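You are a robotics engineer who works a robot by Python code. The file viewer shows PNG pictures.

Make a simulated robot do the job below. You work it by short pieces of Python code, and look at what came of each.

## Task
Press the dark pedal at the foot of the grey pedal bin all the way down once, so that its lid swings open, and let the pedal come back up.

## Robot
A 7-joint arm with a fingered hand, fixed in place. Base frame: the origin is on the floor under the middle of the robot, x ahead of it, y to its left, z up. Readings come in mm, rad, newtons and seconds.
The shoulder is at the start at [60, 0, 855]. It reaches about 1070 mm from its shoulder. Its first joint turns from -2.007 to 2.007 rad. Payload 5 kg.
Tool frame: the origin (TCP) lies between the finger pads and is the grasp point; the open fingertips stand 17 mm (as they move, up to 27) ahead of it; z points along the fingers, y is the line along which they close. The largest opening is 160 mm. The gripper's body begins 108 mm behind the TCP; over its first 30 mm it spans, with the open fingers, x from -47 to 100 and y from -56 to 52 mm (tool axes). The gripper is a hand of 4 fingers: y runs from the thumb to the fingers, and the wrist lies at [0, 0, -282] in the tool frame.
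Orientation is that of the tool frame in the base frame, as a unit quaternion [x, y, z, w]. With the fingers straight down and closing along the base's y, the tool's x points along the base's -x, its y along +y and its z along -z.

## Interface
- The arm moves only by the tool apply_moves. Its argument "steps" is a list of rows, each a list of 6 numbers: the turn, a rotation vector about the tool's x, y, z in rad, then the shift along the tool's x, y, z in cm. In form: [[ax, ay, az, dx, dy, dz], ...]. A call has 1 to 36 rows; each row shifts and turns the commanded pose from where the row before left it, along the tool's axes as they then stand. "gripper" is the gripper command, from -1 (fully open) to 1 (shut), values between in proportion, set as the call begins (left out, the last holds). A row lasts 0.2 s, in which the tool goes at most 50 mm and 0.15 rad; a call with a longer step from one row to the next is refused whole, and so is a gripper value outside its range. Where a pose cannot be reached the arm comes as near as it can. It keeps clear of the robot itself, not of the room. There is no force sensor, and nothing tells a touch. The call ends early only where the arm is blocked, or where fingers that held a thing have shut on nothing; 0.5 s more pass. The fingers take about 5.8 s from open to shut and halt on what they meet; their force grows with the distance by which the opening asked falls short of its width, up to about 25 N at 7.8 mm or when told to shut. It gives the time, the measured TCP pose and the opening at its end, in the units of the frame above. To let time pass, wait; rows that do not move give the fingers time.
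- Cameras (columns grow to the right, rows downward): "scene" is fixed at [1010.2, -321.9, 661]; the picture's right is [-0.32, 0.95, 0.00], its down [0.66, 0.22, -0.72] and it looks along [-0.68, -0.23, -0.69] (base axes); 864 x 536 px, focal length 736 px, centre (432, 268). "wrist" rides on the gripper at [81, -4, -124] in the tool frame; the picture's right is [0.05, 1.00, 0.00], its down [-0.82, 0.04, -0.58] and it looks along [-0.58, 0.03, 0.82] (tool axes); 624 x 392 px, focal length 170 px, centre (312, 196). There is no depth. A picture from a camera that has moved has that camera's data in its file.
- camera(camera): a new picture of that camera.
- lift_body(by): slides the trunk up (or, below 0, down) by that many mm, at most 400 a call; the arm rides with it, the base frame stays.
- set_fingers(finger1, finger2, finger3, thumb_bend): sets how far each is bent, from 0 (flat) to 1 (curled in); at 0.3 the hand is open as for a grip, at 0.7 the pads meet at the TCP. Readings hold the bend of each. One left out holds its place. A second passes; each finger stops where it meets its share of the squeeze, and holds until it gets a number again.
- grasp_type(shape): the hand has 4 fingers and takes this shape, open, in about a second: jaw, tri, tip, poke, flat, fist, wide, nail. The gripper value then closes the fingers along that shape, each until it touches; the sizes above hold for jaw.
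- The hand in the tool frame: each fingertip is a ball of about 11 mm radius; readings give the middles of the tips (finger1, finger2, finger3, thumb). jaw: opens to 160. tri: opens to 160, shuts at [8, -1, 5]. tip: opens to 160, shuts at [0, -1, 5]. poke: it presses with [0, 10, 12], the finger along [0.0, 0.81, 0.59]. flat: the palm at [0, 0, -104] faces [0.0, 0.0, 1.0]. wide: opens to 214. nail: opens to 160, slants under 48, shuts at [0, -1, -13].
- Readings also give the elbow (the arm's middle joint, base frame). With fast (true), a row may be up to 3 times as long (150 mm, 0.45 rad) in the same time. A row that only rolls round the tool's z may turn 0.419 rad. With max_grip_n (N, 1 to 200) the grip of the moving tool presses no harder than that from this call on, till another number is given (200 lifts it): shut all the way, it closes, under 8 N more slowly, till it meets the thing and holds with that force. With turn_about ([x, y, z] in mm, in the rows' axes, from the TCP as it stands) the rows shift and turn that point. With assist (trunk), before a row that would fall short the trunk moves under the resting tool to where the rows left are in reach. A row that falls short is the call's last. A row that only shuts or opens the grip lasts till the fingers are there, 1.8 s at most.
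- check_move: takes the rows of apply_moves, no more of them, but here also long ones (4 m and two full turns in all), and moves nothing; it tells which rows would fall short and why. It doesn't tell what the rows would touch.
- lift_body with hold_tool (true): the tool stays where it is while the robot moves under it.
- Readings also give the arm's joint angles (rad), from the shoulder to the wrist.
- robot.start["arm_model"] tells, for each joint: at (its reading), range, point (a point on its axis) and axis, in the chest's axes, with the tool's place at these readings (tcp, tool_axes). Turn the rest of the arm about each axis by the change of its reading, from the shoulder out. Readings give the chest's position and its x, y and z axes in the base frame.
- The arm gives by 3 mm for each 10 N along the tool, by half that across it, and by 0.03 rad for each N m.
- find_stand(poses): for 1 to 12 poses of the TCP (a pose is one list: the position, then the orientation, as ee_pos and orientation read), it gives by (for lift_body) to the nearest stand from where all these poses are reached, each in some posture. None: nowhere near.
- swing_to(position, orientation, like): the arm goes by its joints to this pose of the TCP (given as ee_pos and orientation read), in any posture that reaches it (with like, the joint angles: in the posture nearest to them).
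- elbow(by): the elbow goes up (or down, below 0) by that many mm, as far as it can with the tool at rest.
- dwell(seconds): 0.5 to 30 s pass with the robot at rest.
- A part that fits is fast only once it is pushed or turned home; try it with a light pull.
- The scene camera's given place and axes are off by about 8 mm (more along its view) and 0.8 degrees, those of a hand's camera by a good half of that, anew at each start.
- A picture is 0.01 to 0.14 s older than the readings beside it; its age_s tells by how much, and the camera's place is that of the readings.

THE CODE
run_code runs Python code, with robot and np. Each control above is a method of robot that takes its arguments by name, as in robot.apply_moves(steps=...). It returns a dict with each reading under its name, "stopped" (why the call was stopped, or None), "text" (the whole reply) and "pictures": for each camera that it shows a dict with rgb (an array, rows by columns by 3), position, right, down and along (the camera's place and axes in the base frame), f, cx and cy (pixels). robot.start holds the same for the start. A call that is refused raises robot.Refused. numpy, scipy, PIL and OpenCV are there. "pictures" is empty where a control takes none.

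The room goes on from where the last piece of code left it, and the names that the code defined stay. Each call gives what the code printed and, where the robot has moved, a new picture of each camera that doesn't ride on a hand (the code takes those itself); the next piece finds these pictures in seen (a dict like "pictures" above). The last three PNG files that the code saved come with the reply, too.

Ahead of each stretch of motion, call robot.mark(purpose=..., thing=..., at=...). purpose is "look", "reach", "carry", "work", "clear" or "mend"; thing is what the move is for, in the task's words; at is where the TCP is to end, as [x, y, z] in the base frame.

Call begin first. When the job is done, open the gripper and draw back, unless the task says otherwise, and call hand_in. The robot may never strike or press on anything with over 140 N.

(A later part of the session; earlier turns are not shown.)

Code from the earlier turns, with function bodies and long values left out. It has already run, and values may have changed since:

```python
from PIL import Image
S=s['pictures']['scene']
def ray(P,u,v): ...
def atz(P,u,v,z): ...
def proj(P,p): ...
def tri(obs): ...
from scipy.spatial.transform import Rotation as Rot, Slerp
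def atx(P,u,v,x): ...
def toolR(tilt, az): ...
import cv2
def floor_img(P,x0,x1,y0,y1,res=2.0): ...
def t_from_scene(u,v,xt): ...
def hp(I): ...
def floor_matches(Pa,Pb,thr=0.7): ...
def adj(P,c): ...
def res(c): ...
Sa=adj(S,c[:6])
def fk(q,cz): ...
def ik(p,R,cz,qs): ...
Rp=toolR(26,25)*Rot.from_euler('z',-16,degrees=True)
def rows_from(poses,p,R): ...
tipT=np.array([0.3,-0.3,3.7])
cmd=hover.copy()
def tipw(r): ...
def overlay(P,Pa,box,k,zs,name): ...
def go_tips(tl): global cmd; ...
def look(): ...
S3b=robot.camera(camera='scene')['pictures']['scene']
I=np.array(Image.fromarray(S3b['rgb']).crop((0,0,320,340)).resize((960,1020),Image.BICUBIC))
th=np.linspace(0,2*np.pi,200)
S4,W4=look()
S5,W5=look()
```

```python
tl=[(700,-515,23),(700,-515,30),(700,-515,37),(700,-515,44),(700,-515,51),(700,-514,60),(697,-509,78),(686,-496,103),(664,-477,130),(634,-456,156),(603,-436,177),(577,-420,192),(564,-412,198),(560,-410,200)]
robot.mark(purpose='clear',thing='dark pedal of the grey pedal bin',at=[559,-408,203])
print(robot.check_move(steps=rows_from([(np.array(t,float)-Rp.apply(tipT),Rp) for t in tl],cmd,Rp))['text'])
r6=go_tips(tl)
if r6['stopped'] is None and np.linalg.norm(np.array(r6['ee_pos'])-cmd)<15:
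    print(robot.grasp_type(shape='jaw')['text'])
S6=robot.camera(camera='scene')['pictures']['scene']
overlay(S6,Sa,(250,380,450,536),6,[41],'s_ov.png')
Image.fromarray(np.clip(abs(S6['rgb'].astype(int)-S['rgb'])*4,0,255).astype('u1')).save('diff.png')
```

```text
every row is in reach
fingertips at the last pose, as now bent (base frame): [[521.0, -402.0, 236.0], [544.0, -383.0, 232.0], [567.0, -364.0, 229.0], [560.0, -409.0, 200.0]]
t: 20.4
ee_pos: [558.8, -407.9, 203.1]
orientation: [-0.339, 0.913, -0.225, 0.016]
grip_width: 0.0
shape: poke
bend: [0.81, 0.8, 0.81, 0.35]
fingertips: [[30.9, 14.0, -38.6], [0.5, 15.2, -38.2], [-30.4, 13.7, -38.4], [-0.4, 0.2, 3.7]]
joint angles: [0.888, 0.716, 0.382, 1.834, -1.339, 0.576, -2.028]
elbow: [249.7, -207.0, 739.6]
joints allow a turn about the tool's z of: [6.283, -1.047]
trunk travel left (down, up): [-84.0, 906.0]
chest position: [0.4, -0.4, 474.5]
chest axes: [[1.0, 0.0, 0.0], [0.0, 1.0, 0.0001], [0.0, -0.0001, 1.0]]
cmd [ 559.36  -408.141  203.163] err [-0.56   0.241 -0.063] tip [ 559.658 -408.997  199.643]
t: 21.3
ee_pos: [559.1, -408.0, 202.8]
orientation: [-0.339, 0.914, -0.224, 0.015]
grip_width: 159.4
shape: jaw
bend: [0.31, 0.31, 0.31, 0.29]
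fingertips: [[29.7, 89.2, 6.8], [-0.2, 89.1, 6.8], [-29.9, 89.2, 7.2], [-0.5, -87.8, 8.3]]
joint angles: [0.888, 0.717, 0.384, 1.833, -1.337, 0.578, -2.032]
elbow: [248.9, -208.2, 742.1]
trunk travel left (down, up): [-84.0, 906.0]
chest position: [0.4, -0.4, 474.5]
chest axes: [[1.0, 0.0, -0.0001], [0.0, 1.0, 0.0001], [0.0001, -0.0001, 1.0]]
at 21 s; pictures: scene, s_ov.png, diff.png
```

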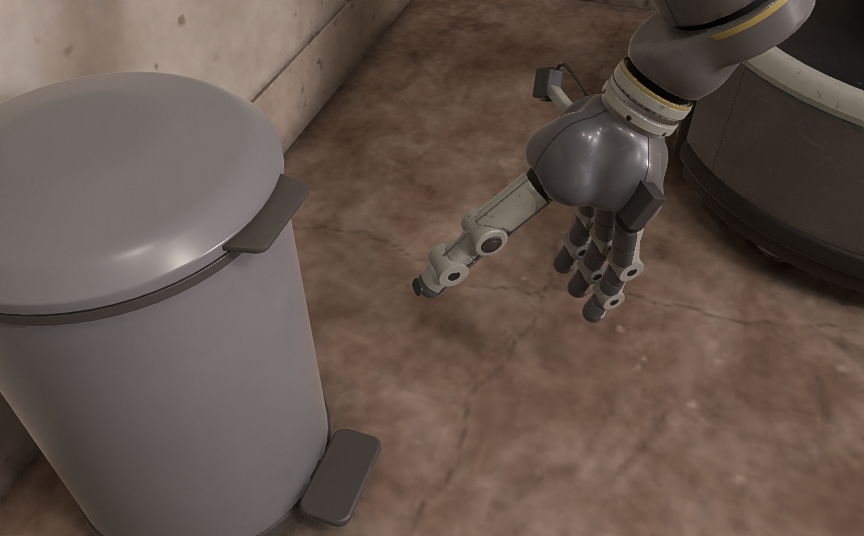

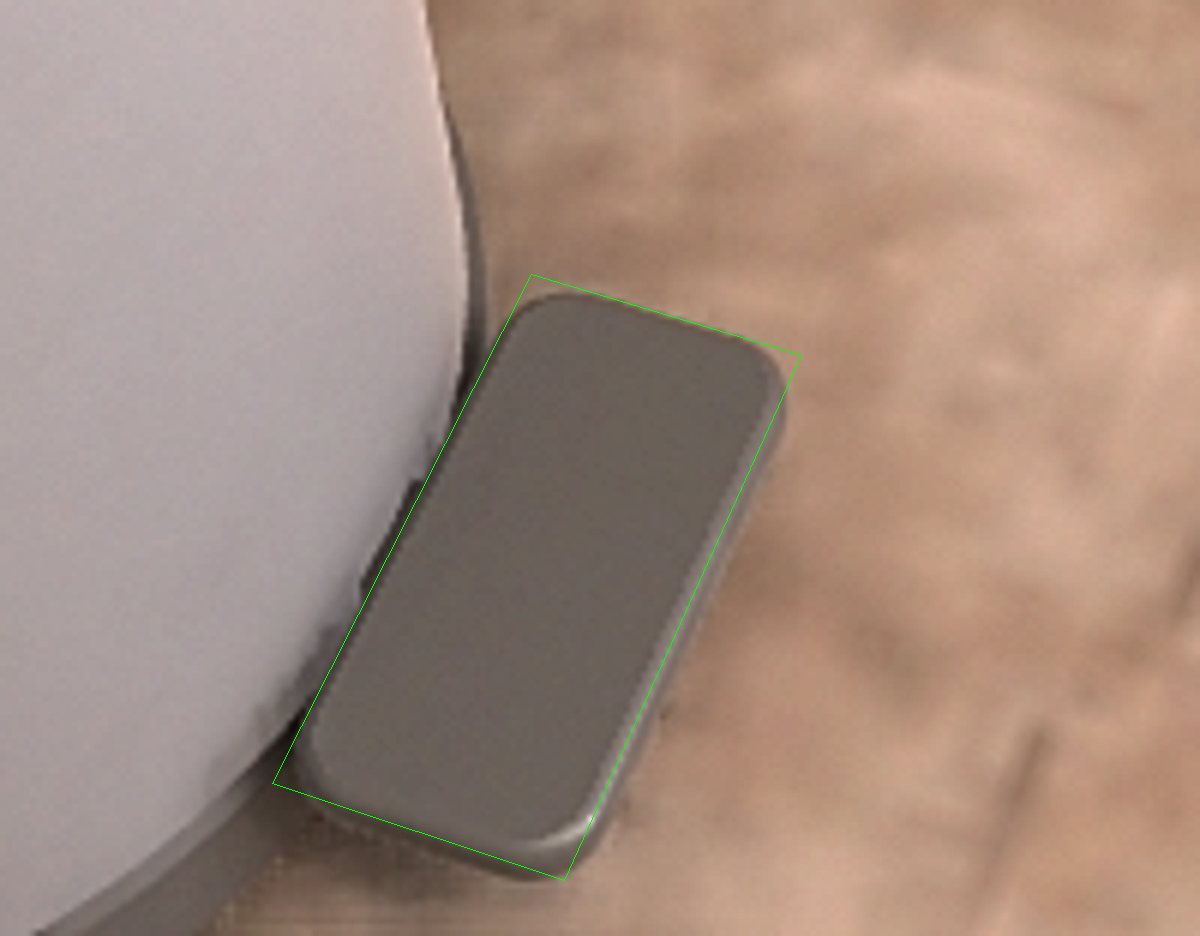

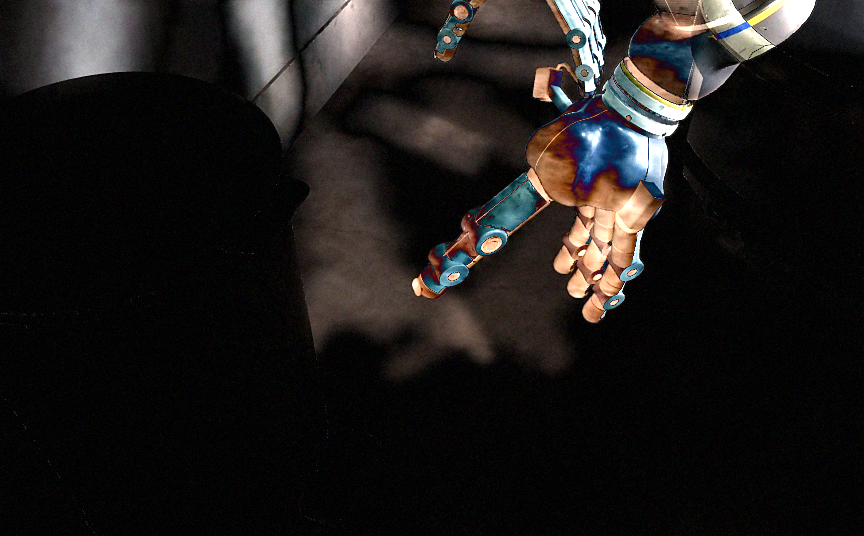

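Request:
hand_in()

```text
Handed in.
```

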